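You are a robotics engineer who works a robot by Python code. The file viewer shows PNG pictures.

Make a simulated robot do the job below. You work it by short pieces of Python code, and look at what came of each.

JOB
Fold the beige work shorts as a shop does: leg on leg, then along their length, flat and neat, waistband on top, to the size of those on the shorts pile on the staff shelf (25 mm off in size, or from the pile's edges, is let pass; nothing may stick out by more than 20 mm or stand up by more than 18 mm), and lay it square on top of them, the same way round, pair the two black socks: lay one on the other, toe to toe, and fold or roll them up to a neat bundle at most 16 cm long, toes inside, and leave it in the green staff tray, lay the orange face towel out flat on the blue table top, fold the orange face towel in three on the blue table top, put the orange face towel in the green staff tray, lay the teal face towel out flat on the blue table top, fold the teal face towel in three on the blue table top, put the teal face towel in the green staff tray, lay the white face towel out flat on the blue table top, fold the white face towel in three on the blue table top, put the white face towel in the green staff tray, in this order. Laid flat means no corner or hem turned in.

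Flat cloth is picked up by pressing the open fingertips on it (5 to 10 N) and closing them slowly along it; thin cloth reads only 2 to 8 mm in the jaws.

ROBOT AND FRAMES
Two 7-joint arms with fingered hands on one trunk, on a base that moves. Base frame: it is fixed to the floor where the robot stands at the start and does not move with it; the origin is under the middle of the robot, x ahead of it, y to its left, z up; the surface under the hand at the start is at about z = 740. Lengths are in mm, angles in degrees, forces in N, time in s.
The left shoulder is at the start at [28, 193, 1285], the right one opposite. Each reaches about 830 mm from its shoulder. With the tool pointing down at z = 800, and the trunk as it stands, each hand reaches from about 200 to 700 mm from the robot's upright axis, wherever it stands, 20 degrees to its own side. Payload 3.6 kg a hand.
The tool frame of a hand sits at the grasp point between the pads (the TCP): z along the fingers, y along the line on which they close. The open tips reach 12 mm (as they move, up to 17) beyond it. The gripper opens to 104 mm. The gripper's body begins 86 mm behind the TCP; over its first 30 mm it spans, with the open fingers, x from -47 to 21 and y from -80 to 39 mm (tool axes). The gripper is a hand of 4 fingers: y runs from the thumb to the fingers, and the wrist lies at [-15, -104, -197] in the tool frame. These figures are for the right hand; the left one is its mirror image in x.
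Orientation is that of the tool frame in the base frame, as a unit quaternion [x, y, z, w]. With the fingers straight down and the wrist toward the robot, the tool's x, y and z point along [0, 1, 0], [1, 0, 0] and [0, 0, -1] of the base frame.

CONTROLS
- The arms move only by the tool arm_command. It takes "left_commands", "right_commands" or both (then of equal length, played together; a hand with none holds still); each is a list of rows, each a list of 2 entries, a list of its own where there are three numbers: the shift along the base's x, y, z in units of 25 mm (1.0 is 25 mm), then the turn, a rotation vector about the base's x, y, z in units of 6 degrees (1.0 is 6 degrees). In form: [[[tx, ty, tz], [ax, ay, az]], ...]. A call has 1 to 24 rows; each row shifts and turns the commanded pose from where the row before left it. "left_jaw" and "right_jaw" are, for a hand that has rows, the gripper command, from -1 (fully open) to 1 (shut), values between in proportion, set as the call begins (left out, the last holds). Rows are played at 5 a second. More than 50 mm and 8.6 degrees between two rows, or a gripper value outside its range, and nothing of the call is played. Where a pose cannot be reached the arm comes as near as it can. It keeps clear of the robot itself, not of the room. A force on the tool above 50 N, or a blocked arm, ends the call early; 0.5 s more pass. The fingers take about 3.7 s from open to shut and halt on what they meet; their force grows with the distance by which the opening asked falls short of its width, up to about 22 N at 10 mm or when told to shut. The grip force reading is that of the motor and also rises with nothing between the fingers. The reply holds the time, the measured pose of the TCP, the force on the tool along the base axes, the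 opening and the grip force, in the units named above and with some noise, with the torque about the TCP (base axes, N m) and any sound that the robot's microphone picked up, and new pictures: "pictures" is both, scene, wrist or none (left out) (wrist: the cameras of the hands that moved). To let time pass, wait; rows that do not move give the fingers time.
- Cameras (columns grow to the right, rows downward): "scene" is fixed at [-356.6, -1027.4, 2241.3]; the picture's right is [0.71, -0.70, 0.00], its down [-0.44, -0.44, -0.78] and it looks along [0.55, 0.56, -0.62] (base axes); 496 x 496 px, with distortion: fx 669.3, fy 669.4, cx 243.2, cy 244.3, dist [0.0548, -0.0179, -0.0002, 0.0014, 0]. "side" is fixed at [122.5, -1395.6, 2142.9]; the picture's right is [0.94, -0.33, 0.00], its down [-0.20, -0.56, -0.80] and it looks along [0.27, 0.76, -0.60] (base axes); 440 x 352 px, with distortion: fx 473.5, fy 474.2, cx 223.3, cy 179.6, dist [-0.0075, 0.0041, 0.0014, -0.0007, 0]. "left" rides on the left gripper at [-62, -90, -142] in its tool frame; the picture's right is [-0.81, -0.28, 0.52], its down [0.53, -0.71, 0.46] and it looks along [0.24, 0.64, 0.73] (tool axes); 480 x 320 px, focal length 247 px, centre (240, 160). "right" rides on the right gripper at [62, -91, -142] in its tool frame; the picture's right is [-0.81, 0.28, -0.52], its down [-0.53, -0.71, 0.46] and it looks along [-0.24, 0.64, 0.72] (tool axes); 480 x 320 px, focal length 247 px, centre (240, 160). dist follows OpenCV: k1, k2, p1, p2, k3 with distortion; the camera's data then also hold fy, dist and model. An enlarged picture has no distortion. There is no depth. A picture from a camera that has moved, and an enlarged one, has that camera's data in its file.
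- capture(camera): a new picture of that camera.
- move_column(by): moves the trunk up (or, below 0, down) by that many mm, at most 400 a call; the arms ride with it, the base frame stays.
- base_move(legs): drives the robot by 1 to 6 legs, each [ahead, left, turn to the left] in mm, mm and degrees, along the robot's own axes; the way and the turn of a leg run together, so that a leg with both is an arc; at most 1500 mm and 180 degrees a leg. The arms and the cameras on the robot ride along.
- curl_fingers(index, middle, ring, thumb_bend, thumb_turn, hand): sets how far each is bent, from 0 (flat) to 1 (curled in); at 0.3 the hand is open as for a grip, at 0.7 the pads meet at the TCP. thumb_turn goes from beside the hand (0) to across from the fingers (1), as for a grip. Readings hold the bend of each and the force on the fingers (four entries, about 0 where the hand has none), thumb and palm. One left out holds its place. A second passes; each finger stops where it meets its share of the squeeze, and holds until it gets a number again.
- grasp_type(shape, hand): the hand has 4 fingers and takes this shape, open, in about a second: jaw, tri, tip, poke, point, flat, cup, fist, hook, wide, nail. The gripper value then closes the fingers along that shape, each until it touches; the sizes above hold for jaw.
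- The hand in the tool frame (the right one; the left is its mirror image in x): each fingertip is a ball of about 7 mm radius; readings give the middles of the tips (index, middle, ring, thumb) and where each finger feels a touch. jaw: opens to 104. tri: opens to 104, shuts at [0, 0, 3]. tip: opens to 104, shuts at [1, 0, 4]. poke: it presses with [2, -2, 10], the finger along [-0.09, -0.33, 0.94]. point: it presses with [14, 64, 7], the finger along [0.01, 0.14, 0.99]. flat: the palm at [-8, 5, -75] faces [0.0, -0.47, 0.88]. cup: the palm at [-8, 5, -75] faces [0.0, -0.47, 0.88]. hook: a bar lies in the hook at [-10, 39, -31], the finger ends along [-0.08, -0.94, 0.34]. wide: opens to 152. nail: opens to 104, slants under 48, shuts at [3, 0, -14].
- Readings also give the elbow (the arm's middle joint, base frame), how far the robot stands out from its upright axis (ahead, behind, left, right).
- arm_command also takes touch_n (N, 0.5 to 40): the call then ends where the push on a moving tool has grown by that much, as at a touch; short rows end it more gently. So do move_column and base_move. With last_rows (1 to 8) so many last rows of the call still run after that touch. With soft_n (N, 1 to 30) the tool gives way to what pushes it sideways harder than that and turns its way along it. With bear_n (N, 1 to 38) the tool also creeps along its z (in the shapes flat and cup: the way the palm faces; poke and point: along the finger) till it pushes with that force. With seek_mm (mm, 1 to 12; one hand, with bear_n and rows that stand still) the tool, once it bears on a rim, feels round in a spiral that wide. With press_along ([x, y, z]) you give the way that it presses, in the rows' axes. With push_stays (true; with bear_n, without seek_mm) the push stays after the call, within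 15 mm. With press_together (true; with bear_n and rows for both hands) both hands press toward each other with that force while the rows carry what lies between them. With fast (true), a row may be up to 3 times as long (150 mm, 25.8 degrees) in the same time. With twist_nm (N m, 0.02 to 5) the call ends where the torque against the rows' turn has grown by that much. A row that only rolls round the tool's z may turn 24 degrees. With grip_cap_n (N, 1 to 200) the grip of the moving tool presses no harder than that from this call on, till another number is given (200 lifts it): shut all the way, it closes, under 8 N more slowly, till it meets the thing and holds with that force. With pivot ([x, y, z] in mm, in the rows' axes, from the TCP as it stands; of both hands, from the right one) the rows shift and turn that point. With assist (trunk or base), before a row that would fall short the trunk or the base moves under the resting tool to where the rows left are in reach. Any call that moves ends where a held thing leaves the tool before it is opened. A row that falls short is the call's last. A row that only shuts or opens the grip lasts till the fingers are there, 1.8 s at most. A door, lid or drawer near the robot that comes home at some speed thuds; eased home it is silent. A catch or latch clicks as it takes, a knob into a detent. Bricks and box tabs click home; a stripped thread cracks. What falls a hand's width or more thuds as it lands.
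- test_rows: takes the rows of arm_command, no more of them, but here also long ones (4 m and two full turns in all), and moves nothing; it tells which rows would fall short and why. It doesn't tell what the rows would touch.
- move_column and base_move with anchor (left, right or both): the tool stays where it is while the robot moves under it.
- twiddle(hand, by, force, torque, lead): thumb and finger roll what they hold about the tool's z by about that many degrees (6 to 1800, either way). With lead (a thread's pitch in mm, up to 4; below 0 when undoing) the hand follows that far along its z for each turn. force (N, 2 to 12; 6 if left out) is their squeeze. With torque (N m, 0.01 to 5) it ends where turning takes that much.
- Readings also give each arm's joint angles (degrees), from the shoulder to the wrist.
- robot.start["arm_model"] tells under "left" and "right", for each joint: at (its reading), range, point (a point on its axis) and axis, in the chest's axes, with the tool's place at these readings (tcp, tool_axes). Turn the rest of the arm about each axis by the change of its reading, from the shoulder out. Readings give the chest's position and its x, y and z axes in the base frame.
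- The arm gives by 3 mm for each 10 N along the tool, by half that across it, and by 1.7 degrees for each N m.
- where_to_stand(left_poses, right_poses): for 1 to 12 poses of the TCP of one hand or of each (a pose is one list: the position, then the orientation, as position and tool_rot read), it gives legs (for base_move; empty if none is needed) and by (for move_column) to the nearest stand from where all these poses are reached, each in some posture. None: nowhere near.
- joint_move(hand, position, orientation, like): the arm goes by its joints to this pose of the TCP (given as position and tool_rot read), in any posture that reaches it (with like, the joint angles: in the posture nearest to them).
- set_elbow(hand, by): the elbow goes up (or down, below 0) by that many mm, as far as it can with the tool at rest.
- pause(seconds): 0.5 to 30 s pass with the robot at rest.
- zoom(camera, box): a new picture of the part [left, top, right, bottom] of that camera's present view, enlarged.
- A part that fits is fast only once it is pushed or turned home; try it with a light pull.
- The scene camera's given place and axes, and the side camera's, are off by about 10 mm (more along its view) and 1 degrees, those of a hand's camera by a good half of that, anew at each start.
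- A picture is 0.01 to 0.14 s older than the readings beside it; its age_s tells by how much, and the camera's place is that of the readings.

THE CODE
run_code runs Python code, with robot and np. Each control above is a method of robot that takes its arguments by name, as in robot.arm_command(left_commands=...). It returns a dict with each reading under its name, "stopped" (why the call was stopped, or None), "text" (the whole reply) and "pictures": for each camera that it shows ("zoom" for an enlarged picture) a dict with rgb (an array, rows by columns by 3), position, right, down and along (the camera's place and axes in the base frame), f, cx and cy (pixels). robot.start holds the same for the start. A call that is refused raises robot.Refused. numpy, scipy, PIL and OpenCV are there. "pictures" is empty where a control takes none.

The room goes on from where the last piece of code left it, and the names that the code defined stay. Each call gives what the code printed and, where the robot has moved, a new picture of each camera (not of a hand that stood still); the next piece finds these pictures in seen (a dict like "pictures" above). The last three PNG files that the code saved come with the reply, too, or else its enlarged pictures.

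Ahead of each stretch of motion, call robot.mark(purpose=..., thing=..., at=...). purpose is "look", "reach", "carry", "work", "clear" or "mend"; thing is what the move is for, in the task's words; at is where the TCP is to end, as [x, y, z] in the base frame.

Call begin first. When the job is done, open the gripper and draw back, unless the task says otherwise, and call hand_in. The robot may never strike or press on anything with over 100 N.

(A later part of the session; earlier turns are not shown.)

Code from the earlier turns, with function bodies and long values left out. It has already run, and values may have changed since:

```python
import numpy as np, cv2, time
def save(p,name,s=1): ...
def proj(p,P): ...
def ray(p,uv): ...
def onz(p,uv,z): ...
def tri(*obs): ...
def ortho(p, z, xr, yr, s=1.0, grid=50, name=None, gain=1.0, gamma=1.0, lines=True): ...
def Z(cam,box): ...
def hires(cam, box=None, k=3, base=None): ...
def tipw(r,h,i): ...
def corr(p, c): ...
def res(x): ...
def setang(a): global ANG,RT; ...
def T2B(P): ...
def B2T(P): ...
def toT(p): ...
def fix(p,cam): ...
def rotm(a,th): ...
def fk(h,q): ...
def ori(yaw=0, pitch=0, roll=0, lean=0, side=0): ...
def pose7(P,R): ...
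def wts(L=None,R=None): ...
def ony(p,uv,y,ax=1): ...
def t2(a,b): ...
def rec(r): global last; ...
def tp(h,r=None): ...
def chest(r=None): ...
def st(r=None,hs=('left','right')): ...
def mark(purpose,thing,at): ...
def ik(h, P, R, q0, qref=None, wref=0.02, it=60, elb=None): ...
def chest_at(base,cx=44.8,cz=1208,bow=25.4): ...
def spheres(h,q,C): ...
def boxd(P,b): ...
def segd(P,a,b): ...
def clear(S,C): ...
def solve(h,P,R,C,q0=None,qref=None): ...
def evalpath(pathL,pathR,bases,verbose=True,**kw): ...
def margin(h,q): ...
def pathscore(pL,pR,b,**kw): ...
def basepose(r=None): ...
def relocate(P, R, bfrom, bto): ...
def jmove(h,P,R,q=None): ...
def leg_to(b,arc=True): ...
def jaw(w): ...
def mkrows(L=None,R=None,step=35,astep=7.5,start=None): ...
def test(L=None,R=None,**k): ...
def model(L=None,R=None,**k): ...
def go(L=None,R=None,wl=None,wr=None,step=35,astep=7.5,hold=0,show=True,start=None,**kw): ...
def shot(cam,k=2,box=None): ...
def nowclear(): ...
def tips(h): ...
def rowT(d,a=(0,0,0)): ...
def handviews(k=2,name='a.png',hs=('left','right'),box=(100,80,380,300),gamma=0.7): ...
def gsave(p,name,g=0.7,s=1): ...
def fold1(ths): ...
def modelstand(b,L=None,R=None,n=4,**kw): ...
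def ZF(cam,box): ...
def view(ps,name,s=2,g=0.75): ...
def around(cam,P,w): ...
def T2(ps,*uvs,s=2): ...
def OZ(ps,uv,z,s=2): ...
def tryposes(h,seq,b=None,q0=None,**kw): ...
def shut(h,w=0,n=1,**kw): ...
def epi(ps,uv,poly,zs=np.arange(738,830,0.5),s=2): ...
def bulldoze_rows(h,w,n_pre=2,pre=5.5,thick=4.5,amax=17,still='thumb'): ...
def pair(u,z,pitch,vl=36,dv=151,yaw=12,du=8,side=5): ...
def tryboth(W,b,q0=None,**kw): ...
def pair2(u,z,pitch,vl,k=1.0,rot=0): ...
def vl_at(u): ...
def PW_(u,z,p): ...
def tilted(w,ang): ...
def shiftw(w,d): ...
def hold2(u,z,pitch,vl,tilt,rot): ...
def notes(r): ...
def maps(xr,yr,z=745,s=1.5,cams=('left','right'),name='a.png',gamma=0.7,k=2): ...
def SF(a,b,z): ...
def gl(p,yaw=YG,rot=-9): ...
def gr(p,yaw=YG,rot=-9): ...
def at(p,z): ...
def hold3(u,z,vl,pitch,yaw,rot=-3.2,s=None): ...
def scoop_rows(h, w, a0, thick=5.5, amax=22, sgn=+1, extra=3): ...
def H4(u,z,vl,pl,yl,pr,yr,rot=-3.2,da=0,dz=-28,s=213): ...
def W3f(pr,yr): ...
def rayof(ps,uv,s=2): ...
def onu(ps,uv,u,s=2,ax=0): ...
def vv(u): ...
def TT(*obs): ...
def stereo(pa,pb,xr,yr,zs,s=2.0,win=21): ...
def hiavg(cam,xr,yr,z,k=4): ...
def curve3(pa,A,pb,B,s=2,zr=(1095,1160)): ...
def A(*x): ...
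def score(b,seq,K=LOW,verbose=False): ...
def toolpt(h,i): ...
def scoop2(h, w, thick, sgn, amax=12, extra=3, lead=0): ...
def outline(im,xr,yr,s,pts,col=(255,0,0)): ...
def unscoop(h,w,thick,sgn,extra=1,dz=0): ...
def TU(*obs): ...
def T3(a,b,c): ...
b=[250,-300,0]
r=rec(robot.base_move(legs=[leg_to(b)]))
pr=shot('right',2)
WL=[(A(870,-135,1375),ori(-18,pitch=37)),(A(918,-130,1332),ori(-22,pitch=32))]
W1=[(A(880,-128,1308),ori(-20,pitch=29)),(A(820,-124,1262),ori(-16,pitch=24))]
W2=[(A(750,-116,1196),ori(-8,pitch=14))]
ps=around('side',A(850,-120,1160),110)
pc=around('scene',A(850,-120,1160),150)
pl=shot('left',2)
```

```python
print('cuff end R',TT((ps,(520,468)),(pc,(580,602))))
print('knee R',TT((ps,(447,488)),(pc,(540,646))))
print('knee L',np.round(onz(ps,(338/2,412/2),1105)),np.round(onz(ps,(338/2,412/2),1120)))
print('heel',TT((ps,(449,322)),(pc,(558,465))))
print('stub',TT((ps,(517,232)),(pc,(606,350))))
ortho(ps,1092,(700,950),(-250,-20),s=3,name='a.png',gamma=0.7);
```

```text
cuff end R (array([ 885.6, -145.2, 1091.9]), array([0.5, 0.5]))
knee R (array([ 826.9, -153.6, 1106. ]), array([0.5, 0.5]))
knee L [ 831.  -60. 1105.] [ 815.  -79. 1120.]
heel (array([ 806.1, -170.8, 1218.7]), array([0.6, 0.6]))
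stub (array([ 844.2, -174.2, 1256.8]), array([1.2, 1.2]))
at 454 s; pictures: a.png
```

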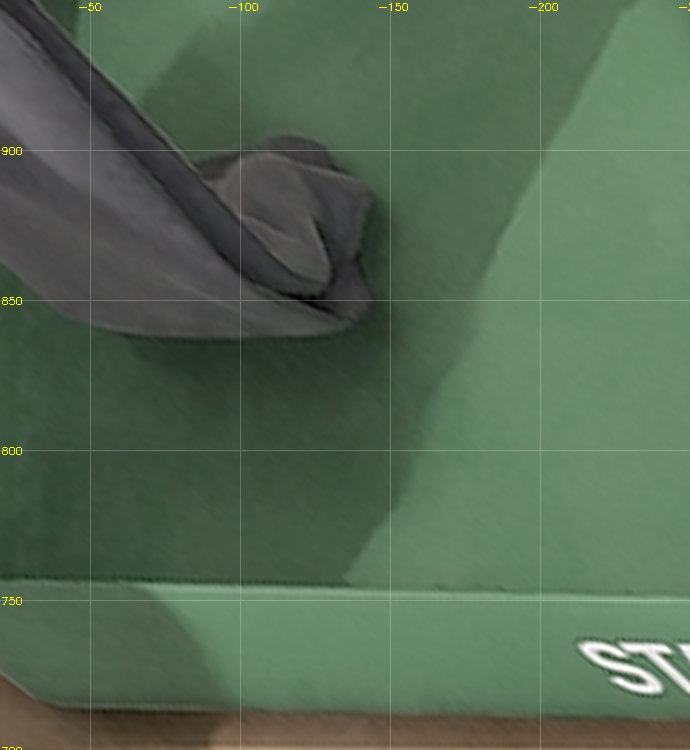

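```python
W2=[(A(775,-122,1250),ori(-13,pitch=22)),(A(735,-119,1218),ori(-9,pitch=19))]
model(L=W2)
go(L=W2,step=12)
ps=around('side',A(810,-120,1140),100); pc=around('scene',A(810,-120,1140),140); pl=shot('left',2)
view([ps],'a.png',s=2); view([pc],'b.png',s=2); view([pl],'c.png',s=1)
```

```text
model left env (95, 'tray', 9, 2) body 179 err 0 jm 15 q [50.0, 29.0, -12.0, 124.0, 32.0, -100.0, 22.0]
t 455.7 stopped None | base [ 243.9 -301.7] 0.0 chest [ 230.9 -303.6 1314.5] bow 7.1 [-535.0, 1.0]
  left [ 735.5 -119.4 1218.8] y [0.94, -0.15, 0.32] z [0.32, -0.05, -0.95] F [0.8 0.5 0.3] w 0.0 gf 22.1 ff [0.1, 0.0, 0.0, 0.0, 0.0, 0.0] 
     el [ 462.2   34.4 1132. ] q [50.7, 29.0, -12.0, 124.1, 32.5, -99.9, 22.2]
offsets [0, 880]
offsets [0, 992]
offsets [0, 960]
at 456 s; pictures: scene, left, side, a.png, b.png, c.png
```

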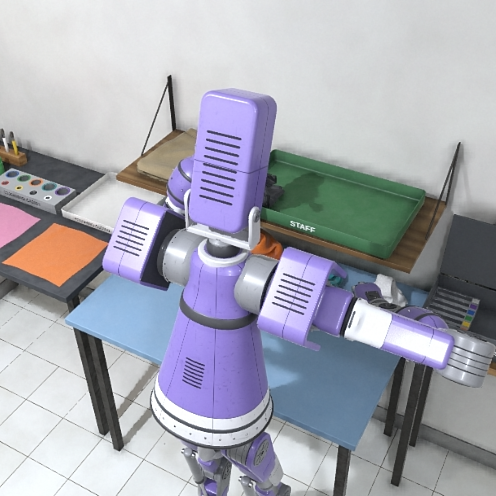

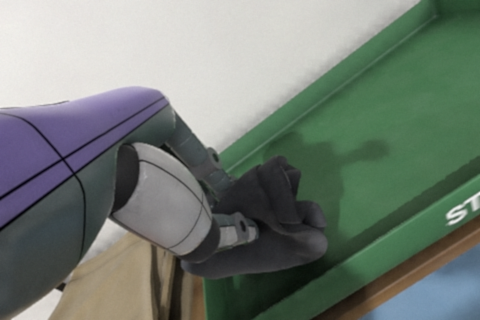

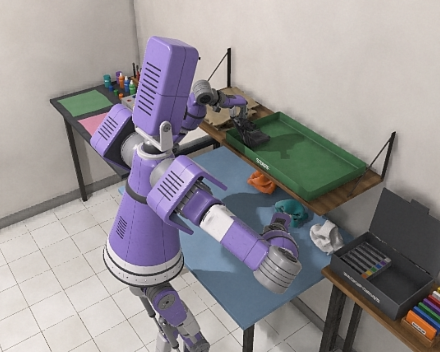

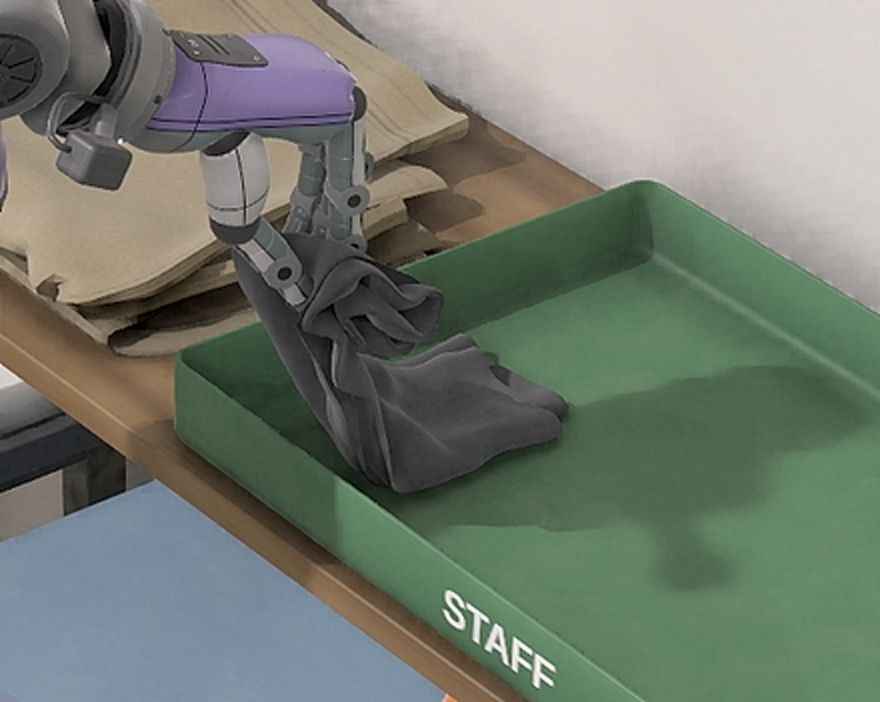

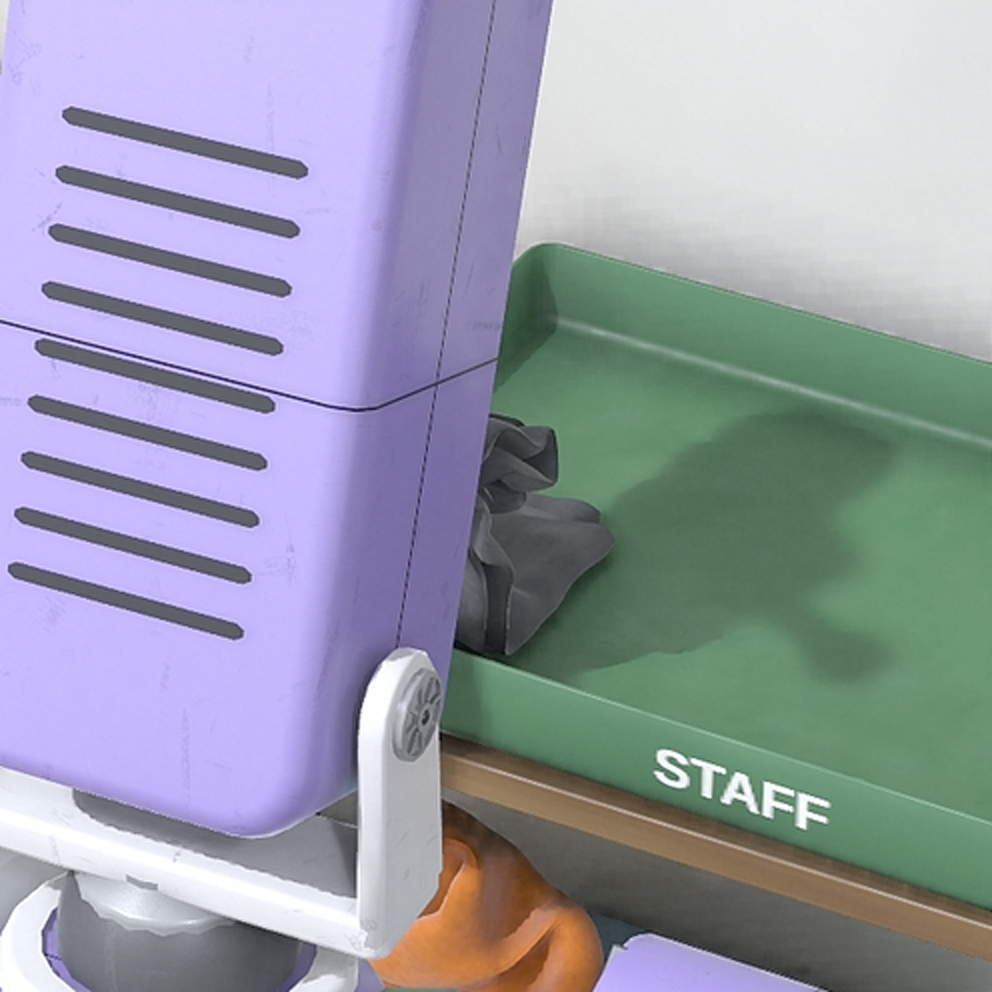

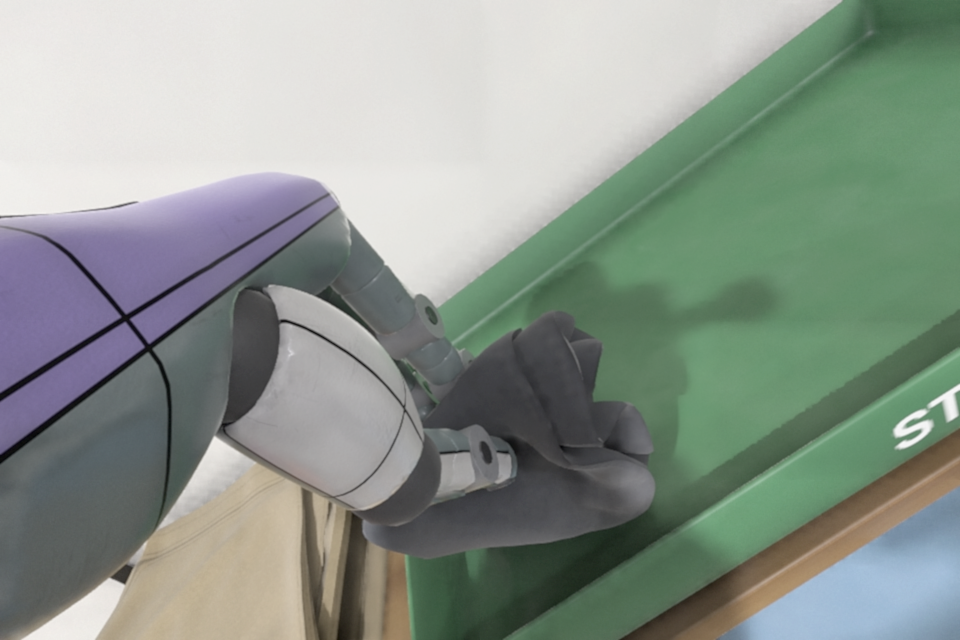

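```python
print('cuff end R',TT((ps,(563,430)),(pc,(614,545))))
print('knee R',TT((ps,(398,491)),(pc,(508,655))))
print('cuff L',np.round(onz(ps,(470/2,335/2),1100)))
print('tips',tips('left'))
W3=[(A(752,-118,1196),ori(-6,pitch=10)),(A(785,-116,1176),ori(-2,pitch=-6)),(A(808,-114,1146),ori(2,pitch=-24)),(A(826,-113,1128),ori(4,pitch=-32)),(A(838,-112,1122),ori(4,pitch=-33))]
model(L=W3); print(test(L=W3)['text'][:300])
```

```text
cuff end R (array([ 860.9, -147.2, 1094.4]), array([1.5, 1.5]))
knee R (array([ 758. , -149.4, 1102.3]), array([0.6, 0.6]))
cuff L [ 878.  -59. 1100.]
tips [[ 740.6 -126.4 1215.3]
 [ 740.1 -106.6 1215. ]
 [ 740.2  -91.2 1219.4]
 [ 720.3 -121.3 1210.9]]
model left env (-26, 'tray', 9, 7) body 111 err 3 jm 6 q [95.0, 6.0, -36.0, 14.0, 36.0, -94.0, 7.0]
test 8 left hand would fall short: row 8 (row 8: the arm is stretched; short by 3.0 mm and 1.0 degrees; the last pose is in reach with the trunk moved by -50.0 mm; with assist the robot looks for a place from which the rows are in reach)
left fingertips at the last pose, as now bent (base frame): [[837.0, 132.0, 1115.0], [828.0, 149.0, 1118.0], [824.0, 164.0, 1121.0], [821.0, 128.0, 1128.0]]
left hand would fall short: row 8 (row 8: the arm is stretched; short by 3.0 mm and 1.0 degrees; the last pose is in reach with the trunk moved by -50.0 mm; with assist the robot looks for a place from which the rows are in reach)
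left fingertips at the last pose, as now bent (base frame): [[837.0,
at 456 s; pictures: scene, side
```

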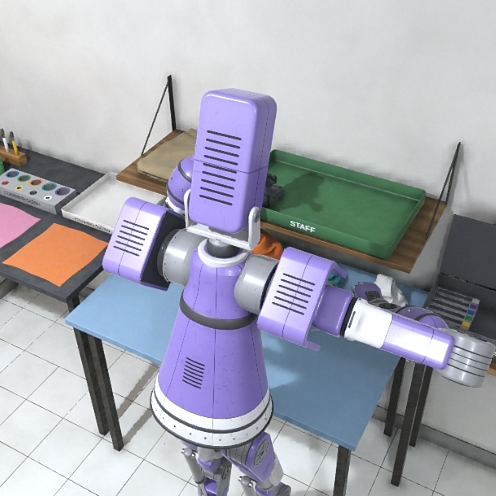

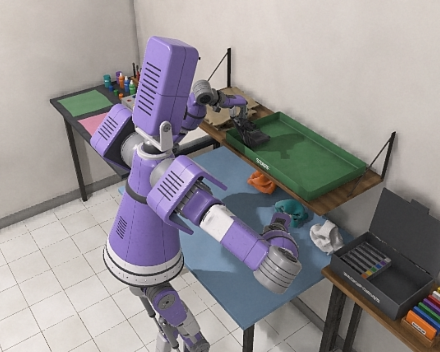

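```python
K30=dict(cx=-13+21,cz=1314.5-30,bow=7.1+5.4)
W3=[(A(738,-118,1196),ori(-6,pitch=12)),(A(772,-116,1176),ori(-2,pitch=-4)),(A(798,-114,1146),ori(2,pitch=-22)),(A(815,-113,1128),ori(4,pitch=-31)),(A(826,-112,1122),ori(4,pitch=-33)),(A(818,-112,1127),ori(4,pitch=-33)),(A(843,-111,1133),ori(4,pitch=-25)),(A(846,-111,1170),ori(2,pitch=-10))]
tryposes('left',W3)
print(test(L=W3)['text'][:200])
```

```text
left [738.0, -118.0, 1196.0] e 0 [54, 32, -19, 120, 35, -101, 28] (('tray', 7, 122), 191) el [ 465.5   48.3 1148.2]
   left [772.0, -116.0, 1176.0] e 0 [63, 24, -22, 98, 33, -110, 24] (('tray', 7, 112), 176) el [ 507.     5.4 1173.7]
   left [798.0, -114.0, 1146.0] e 3 [72, 13, -19, 69, 24, -114, 15] (('tray', 7, 85), 154) el [ 539.6  -48.6 1206.9]
   left [815.0, -113.0, 1128.0] e 0 [80, 6, -12, 45, 14, -111, 8] (('tray', 7, 64), 134) el [ 556.2  -83.4 1246.4]
   left [826.0, -112.0, 1122.0] e 0 [86, 4, -9, 30, 10, -105, 5] (('tray', 7, 57), 123) el [ 562.2  -94.3 1279.3]
   left [818.0, -112.0, 1127.0] e 0 [83, 5, -10, 38, 12, -109, 6] (('tray', 7, 62), 128) el [ 560.   -89.7 1263.9]
   left [843.0, -111.0, 1133.0] e 0 [82, 5, -11, 42, 11, -104, 7] (('tray', 7, 71), 130) el [ 558.6  -87.4 1256.8]
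   left [846.0, -111.0, 1170.0] e 0 [73, 10, -14, 68, 16, -105, 11] (('tray', 4, 105), 148) el [ 544.5  -62.2 1213.5]

test 11 every row is in reach
left fingertips at the last pose, as now bent (base frame): [[847.0, 136.0, 1164.0], [837.0, 153.0, 1166.0], [832.0, 167.0, 1170.0], [826.0, 131.0, 1170.0]]
every row is in reach
left fingertips at the last pose, as now bent (base frame): [[847.0, 136.0, 1164.0], [837.0, 153.0, 1166.0], [832.0, 167.0, 1170.0], [826.0, 131.0, 1170.0]]
at 456 s; pictures: scene, side
```

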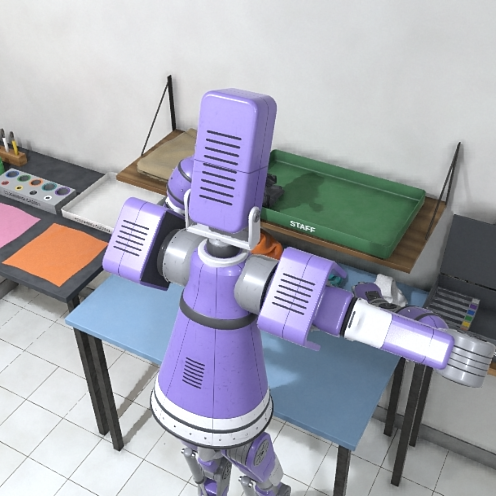

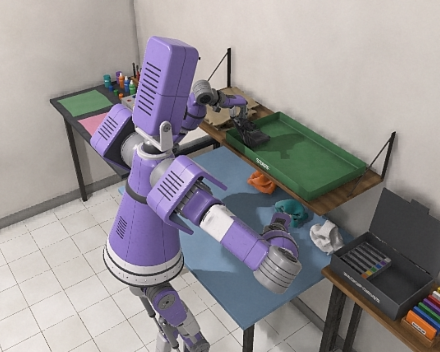

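```python
mark('work','black socks',A(826,-112,1119))
W3=[(A(738,-118,1196),ori(-6,pitch=12)),(A(768,-116,1174),ori(-2,pitch=-2)),(A(790,-114,1145),ori(2,pitch=-18)),(A(803,-113,1124),ori(4,pitch=-27)),(A(826,-112,1119),ori(4,pitch=-33))]
go(L=W3,step=12,astep=6)
ps=around('side',A(810,-120,1120),80); pc=around('scene',A(810,-120,1120),110); pl=shot('left',2)
view([ps],'a.png',s=2); view([pc],'b.png',s=2); view([pl],'c.png',s=1)
```

```text
t 459.2 stopped None | base [ 243.9 -301.7] 0.0 chest [ 230.8 -303.9 1314.4] bow 7.1 [-535.0, 1.0]
  left [ 825.1 -113.1 1119.1] y [0.83, 0.05, -0.55] z [-0.55, -0.03, -0.83] F [-1.1 -0.3  0.7] w 0.0 gf 22.1 ff [0.1, 0.1, 0.1, 0.0, 0.0, 0.1] 
     el [ 561.5  -75.5 1292. ] q [89.2, 9.9, -37.8, 28.5, 39.4, -100.9, 11.6]
offsets [0, 880]
offsets [0, 992]
offsets [0, 960]
at 460 s; pictures: scene, left, side, a.png, b.png, c.png
```

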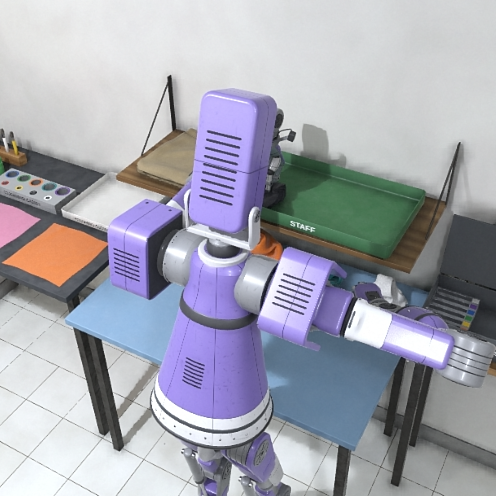

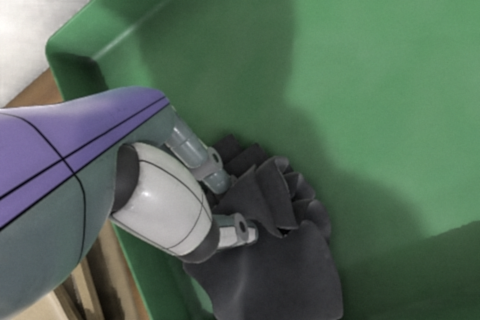

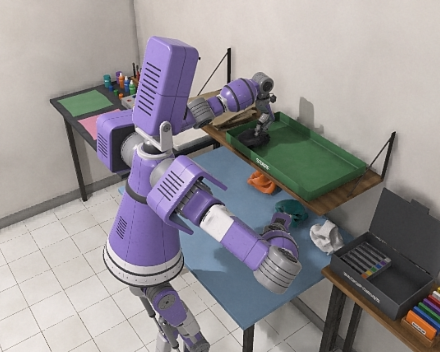

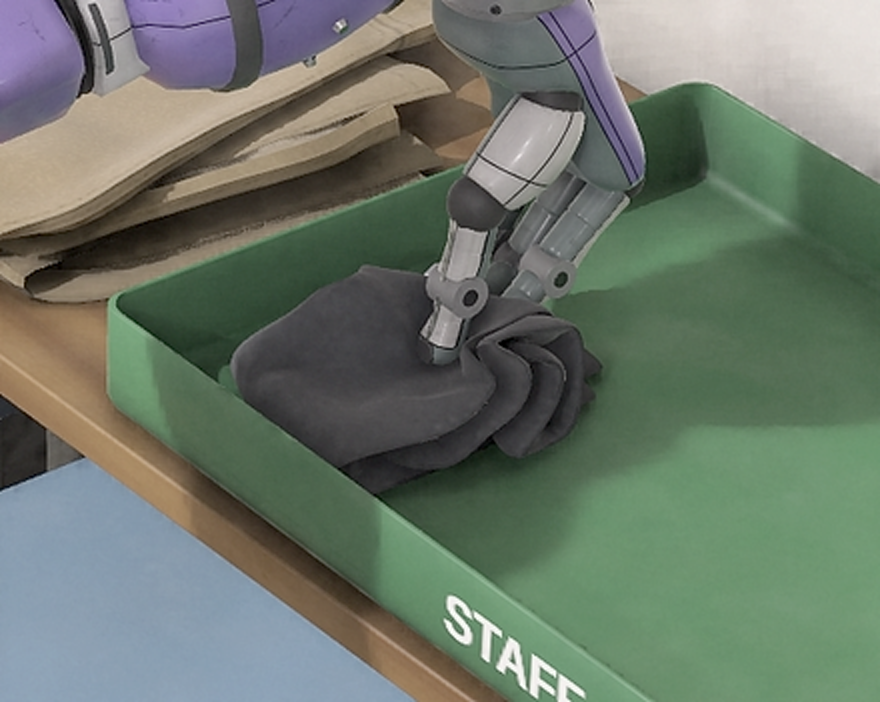

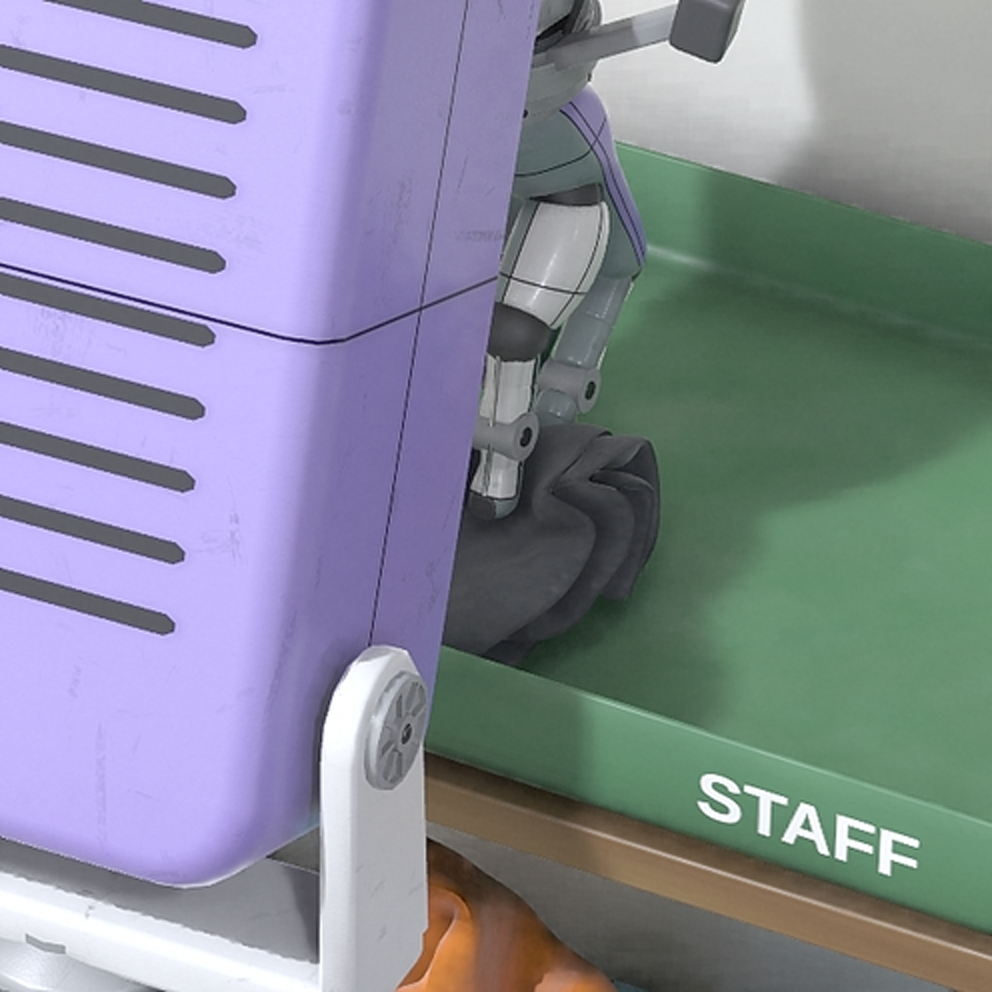

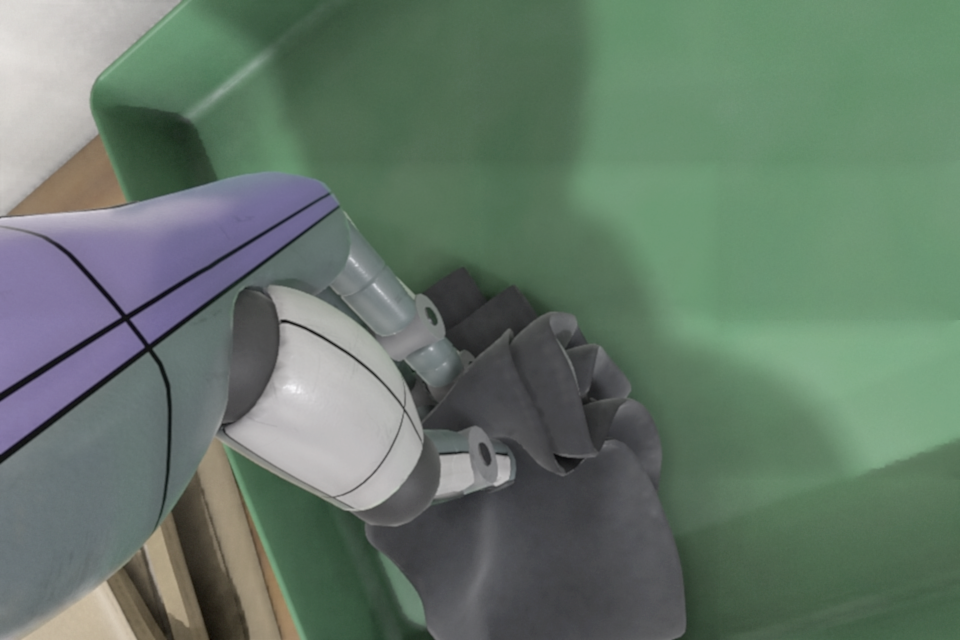

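```python
def P2(p,uv,z): return np.round(onz(p,(uv[0]/2,uv[1]/2),z))
print('crease L',P2(ps,(233,372),1110),P2(ps,(233,372),1120))
print('front L',TU((ps,(362/2,268/2)),(pl,(368,528))))
print('cuff corners',np.round(onz(pl,(463,268),1094)),np.round(onz(pl,(513,287),1097)), P2(ps,(601,368),1094))
print('roll R',TU((ps,(520/2,455/2)),(pc,(622/2,600/2)),(pl,(632,392))))
print('crease R',np.round(onz(pl,(685,632),1110)),np.round(onz(pl,(685,632),1120)))
ortho(pl,1105,(700,920),(-220,-20),s=3,name='a.png',gamma=0.7);ortho(ps,1105,(700,920),(-220,-20),s=3,name='b.png',gamma=0.7);
```

```text
crease L [ 748.  -70. 1110.] [ 738.  -83. 1120.]
front L (array([ 811.1,  -67. , 1132. ]), array([1., 1.]))
cuff corners [ 882. -129. 1094.] [ 864. -144. 1097.] [ 878. -132. 1094.]
roll R (array([ 809.5, -164. , 1096.2]), array([1.1, 1.1, 0.1]))
crease R [ 735. -143. 1110.] [ 741. -145. 1120.]
at 460 s; pictures: a.png, b.png
```

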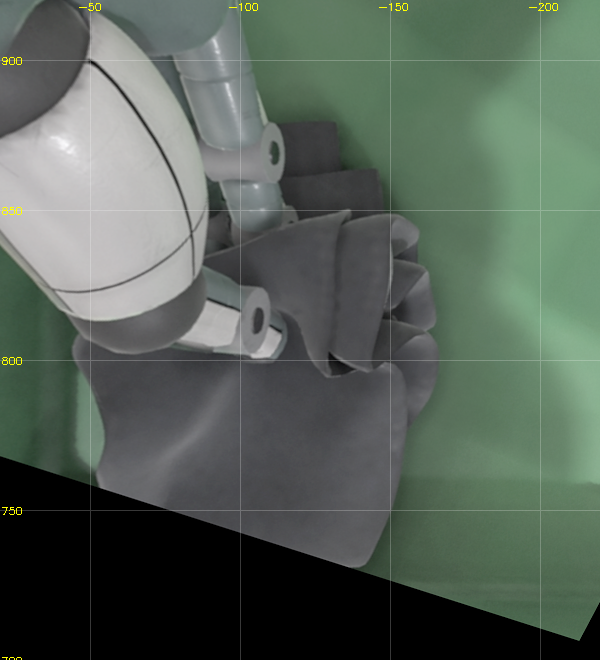

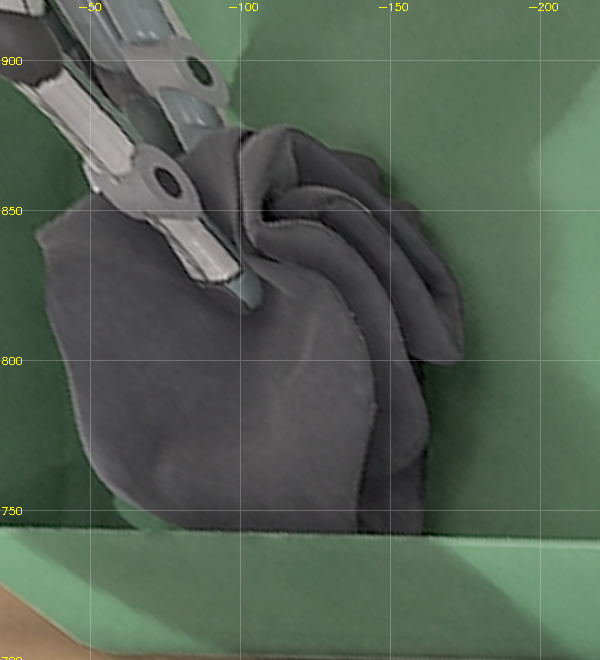

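```python
W4=[(A(843,-111,1119),ori(4,pitch=-29)),(A(860,-110,1119),ori(4,pitch=-24))]
Ra=W4[-1][1]; Pb=W4[-1][0]-Ra.as_matrix()[:,1]*10
W5=[(Pb,Ra),(A(876,-109,1130),ori(4,pitch=-17)),(A(880,-109,1170),ori(2,pitch=-5))]
print(test(L=W4+W5)['text'][:60])
go(L=W4,step=9,astep=5)
ps=around('side',A(810,-120,1120),80); pl=shot('left',2)
view([ps],'a.png',s=2); view([pl],'c.png',s=1); ortho(pl,1105,(700,920),(-220,-20),s=3,name='b.png',gamma=0.7);
```

```text
test 5 every row is in reach
left fingertips at the last pose, as now bent (base frame): [[879.0, 150.0, 1164.0], [870.0, 167.0, 1165.0], [865.0, 181.0, 1169.0], [859.0, 146.0, 1166.0]]
every row is in reach
left fingertips at the last pose, as n
t 460.7 stopped None | base [ 244.  -301.6] 0.0 chest [ 230.6 -303.6 1314.4] bow 7.1 [-535.0, 1.0]
  left [ 860.2 -109.1 1119.8] y [0.91, 0.06, -0.4] z [-0.4, -0.03, -0.92] F [-2.  -0.4  1.6] w 0.0 gf 21.5 ff [0.1, 0.0, 0.1, 0.1, 0.0, 0.0] 
     el [ 560.4  -68.8 1286. ] q [88.0, 11.1, -37.4, 31.7, 37.5, -92.7, 12.7]
offsets [0, 880]
offsets [0, 960]
at 461 s; pictures: scene, left, side, a.png, c.png, b.png
```

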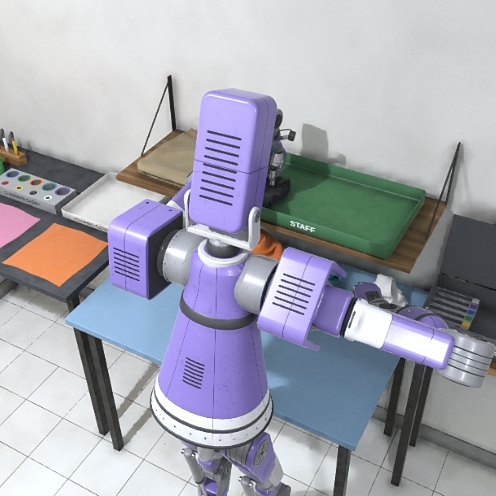

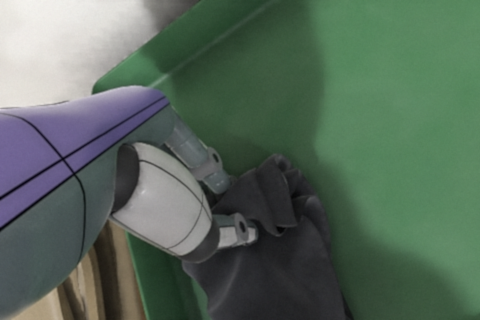

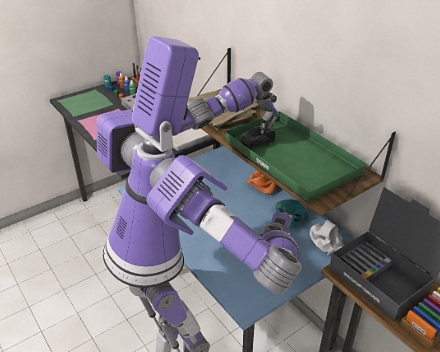

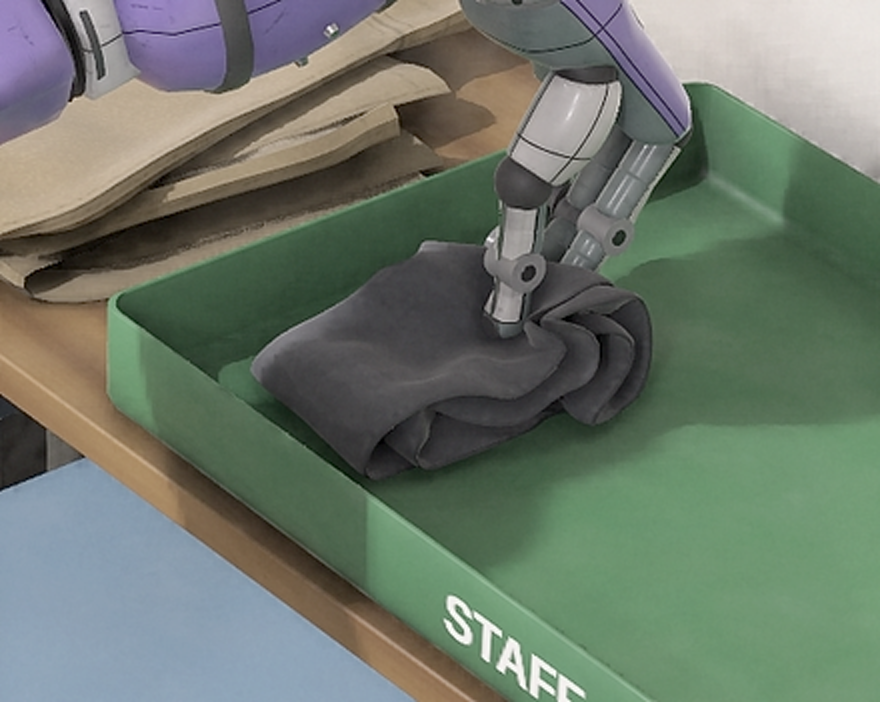

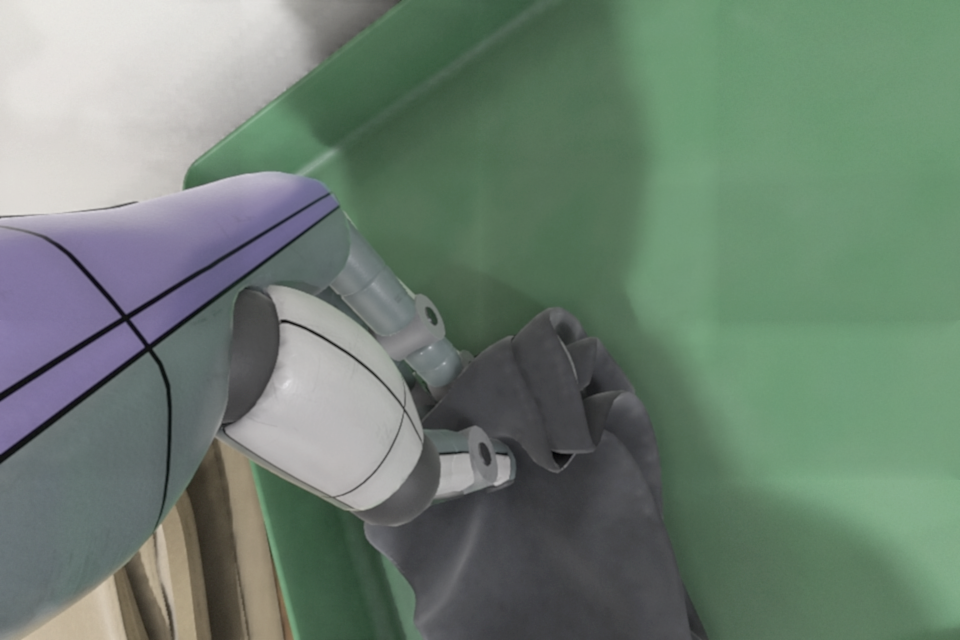

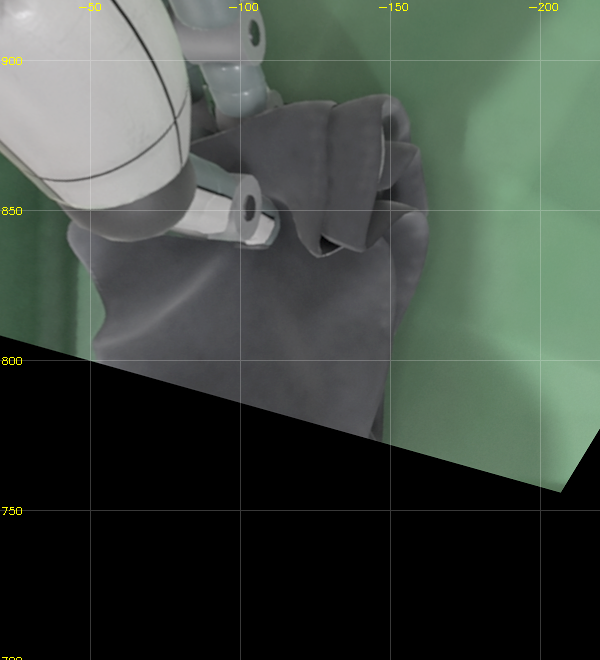

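```python
print(P2(ps,(252,368),1110),P2(ps,(368,476),1098))
mark('clear','black socks',A(872,-109,1175))
W5=[(Pb,Ra),(A(866,-109,1134),ori(4,pitch=-19)),(A(868,-109,1176),ori(2,pitch=-6))]
go(L=W5[:1],step=2.8,wl=22,hold=1,show=False)
go(L=W5[1:],step=9,astep=6)
ps=around('side',A(810,-120,1120),80); pc=around('scene',A(810,-120,1120),110); pl=shot('left',2)
view([ps],'a.png',s=2); view([pl],'c.png',s=1); ortho(ps,1105,(700,920),(-220,-20),s=3,name='b.png',gamma=0.7);
```

```text
[ 755.  -72. 1110.] [ 755. -142. 1098.]
['stopped in row 7 (left hand): the held thing left the tool; the commanded pose is now the measured one']
t 464.4 stopped stopped in row 7 (left hand): the held thing left the tool; the commanded pose is now the measured one | base [ 243.9 -301.7] 0.0 chest [ 231.1 -303.5 1314.4] bow 7.1 [-535.0, 1.0]
  left [ 867.9 -109.2 1175.6] y [0.99, 0.04, -0.11] z [-0.11, -0.0, -0.99] F [-0.  -0.4  0.1] w 19.8 gf 0.0 ff [0.1, 0.1, 0.0, 0.0, 0.0, 0.0] 
     el [ 543.6  -17.7 1246. ] q [79.8, 20.4, -34.6, 64.3, 35.4, -93.9, 21.1]
offsets [0, 880]
offsets [0, 960]
at 465 s; pictures: scene, left, side, a.png, c.png, b.png
```

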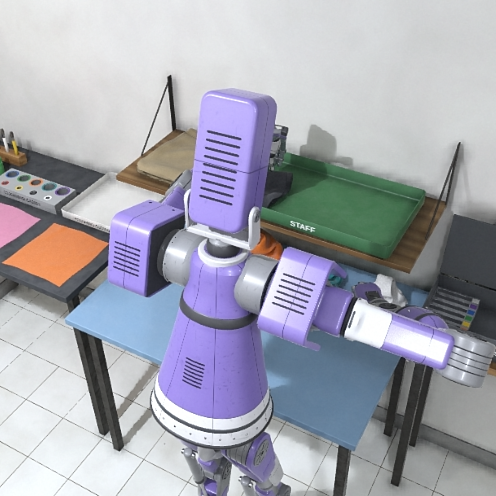

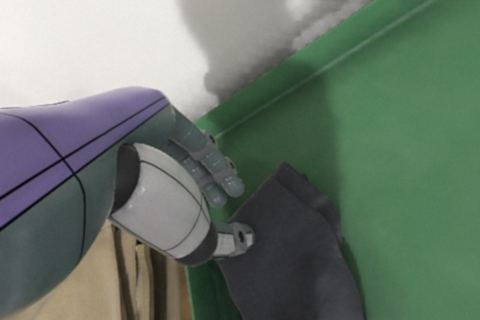

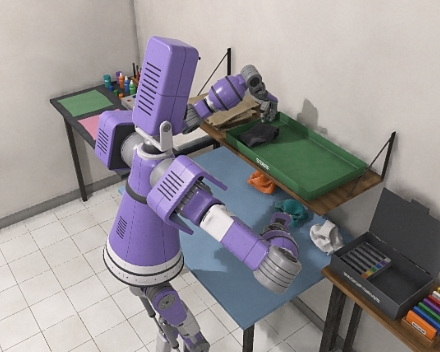

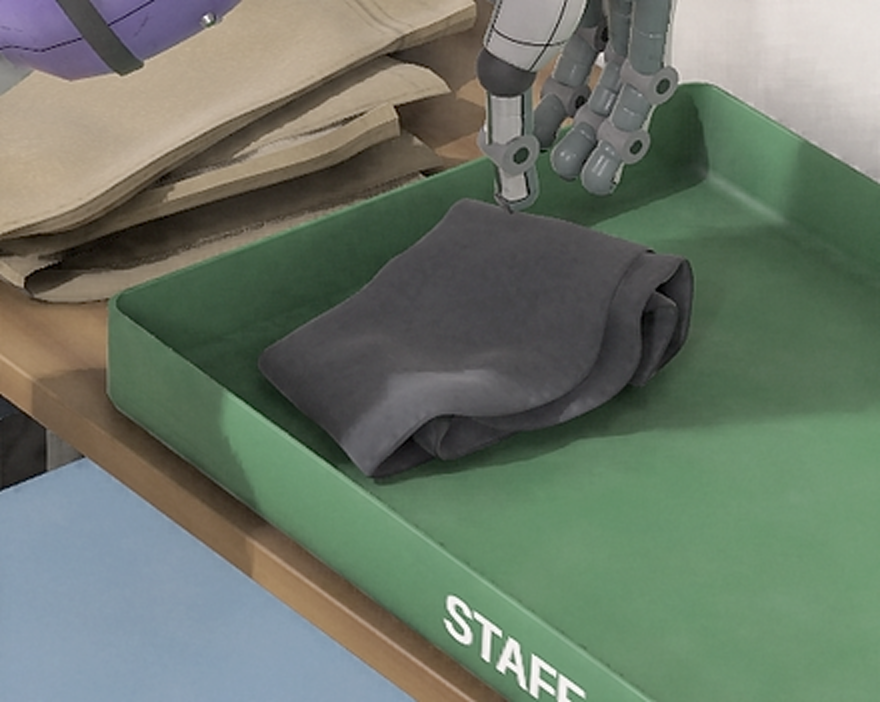

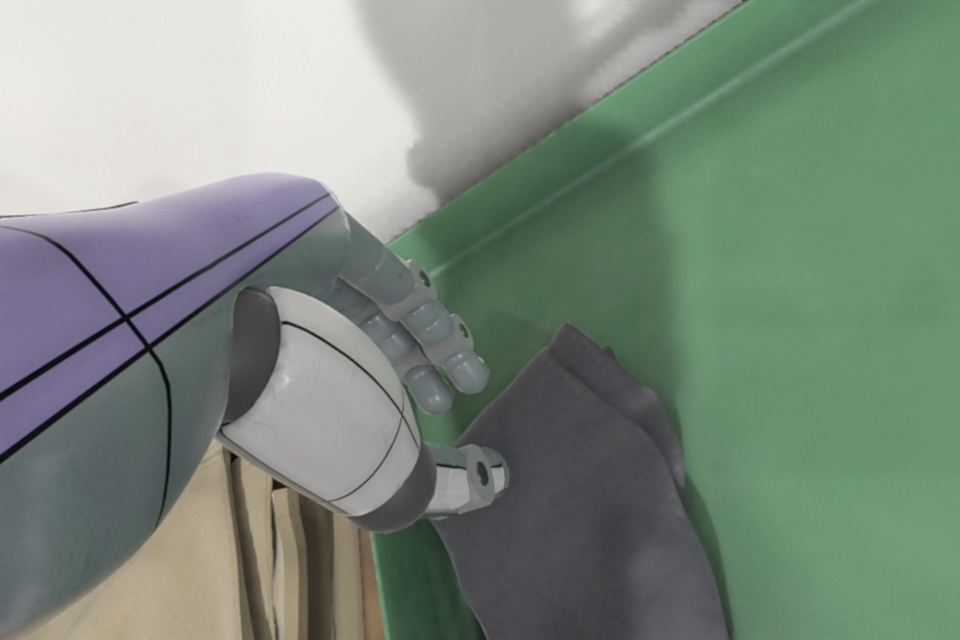

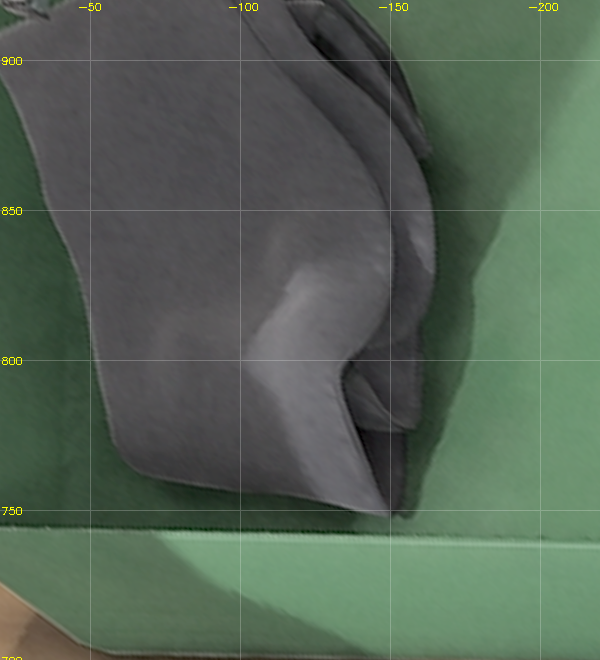

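```python
view([pc],'a.png',s=2)
print('front R top',TU((ps,(688/2,260/2)),(pl,(567,323))))
print('front R lower sock',TU((ps,(645/2,250/2)),(pl,(548,346))))
print('front R bottom',TU((ps,(688/2,338/2)),(pl,(610,348))))
for z in (1120,1130,1140): print('front L',P2(ps,(462,200),z))
print('crease R',P2(ps,(372,476),1096),'crease L',P2(ps,(258,362),1112))
ortho(pl,1120,(740,960),(-220,-20),s=3,name='b.png',gamma=0.7);
```

```text
offsets [0, 992]
front R top (array([ 904.7, -148.5, 1140.2]), array([0.5, 0.5]))
front R lower sock (array([ 896.2, -136.5, 1142.6]), array([2.6, 2.6]))
front R bottom (array([ 898.5, -157.4, 1112.1]), array([0., 0.]))
front L [ 888.  -36. 1120.]
front L [ 876.  -49. 1130.]
front L [ 865.  -62. 1140.]
crease R [ 758. -141. 1096.] crease L [ 758.  -73. 1112.]
at 465 s; pictures: a.png, b.png
```

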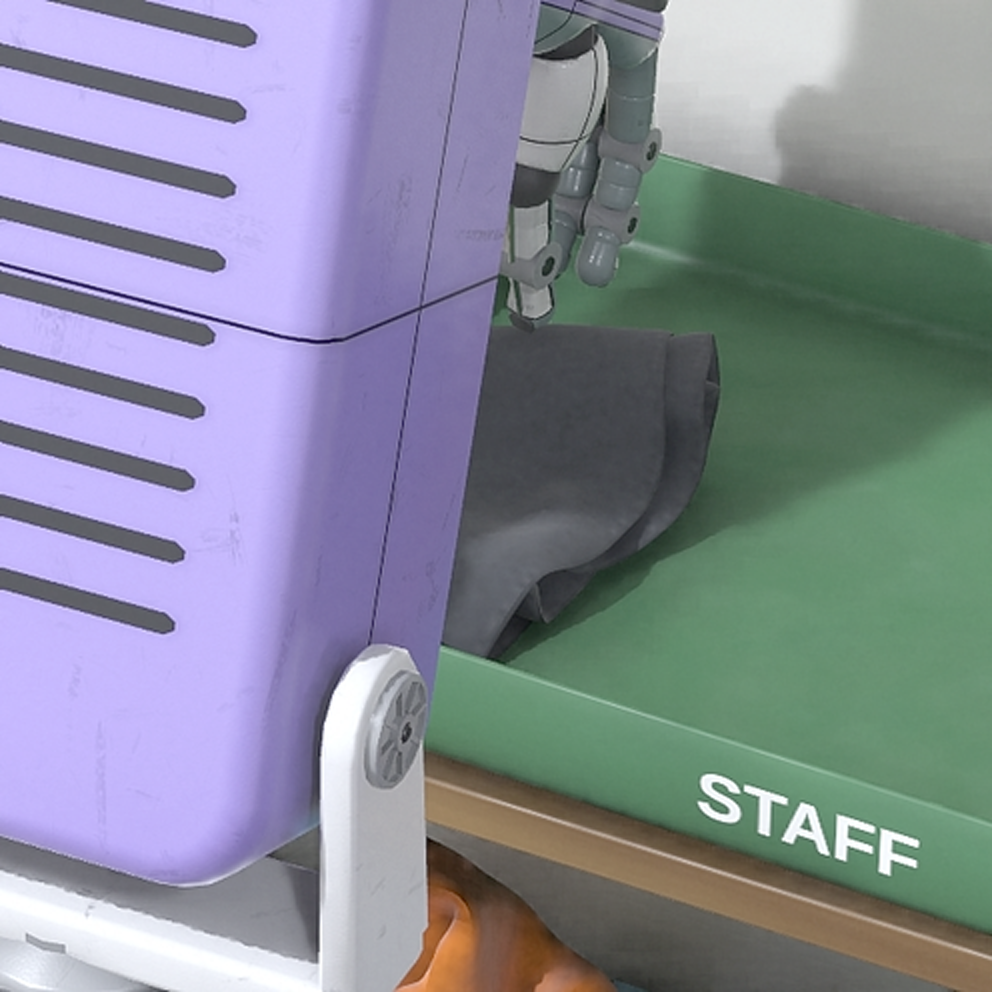

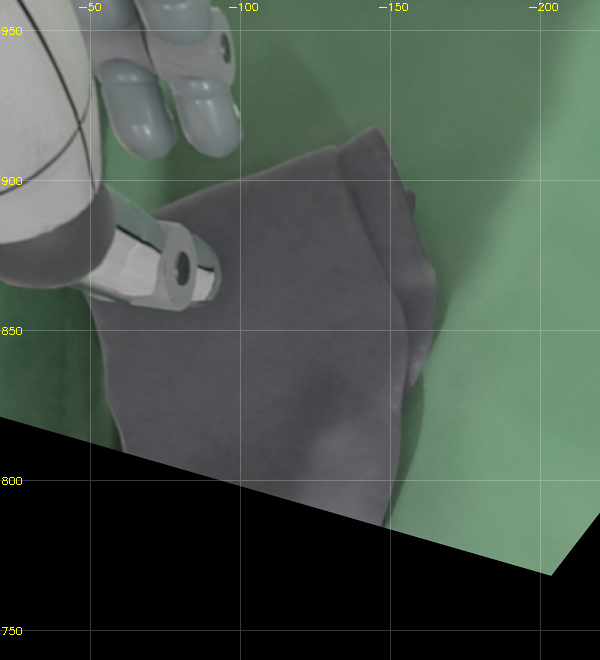

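```python
Rp=ori(0,pitch=-15); off=Rp.apply([0,52,3.5])
def FP(u,z,v=-146): return A(u,v,z)-off
Wp=[(FP(926,1165),Rp),(FP(923,1117),Rp)]; Wq=[(FP(886,1117),Rp)]; Wr=[(FP(903,1124),Rp),(FP(900,1185),ori(0,pitch=-6))]
print(test(L=Wp+Wq+Wr)['text'][:40])
mark('work','black socks',Wq[0][0])
go(L=Wp[:1],wl=90,step=4,show=False)
go(L=Wp[1:],step=14,show=False)
go(L=Wq,step=7,hold=1)
print(tips('left'))
ps=around('side',A(830,-120,1120),80); pc=around('scene',A(830,-120,1120),110); pl=shot('left',2)
view([ps],'a.png',s=2); view([pl],'c.png',s=1)
```

```text
test 6 every row is in reach
left fingertips at the last pose, as now bent (base frame): [[875.0, 109.0, 1196.0], [870.0, 125.0, 1196.0], [865.0, 141.0, 1200.0], [838.0, 103.0, 1201.0]]
every row is in reach
left fingertips at
t 469.8 stopped None | base [ 243.9 -301.7] 0.0 chest [ 231.1 -303.5 1314.4] bow 7.1 [-535.0, 1.0]
  left [ 837.3 -146.6 1134.1] y [0.97, -0.0, -0.26] z [-0.26, -0.0, -0.97] F [ 0.2 -0.6 -0.2] w 91.4 gf 0.1 ff [0.1, 0.0, 0.1, 0.0, 0.0, 0.1] 
     el [ 544.1  -36.7 1227. ] q [76.4, 16.9, -35.1, 64.9, 36.4, -99.4, 22.5]
[[ 886.1 -153.1 1116.1]
 [ 886.7 -135.6 1117. ]
 [ 887.1 -120.4 1119.3]
 [ 785.5 -147.1 1145. ]]
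offsets [0, 880]
offsets [0, 960]
at 470 s; pictures: scene, left, side, a.png, c.png
```

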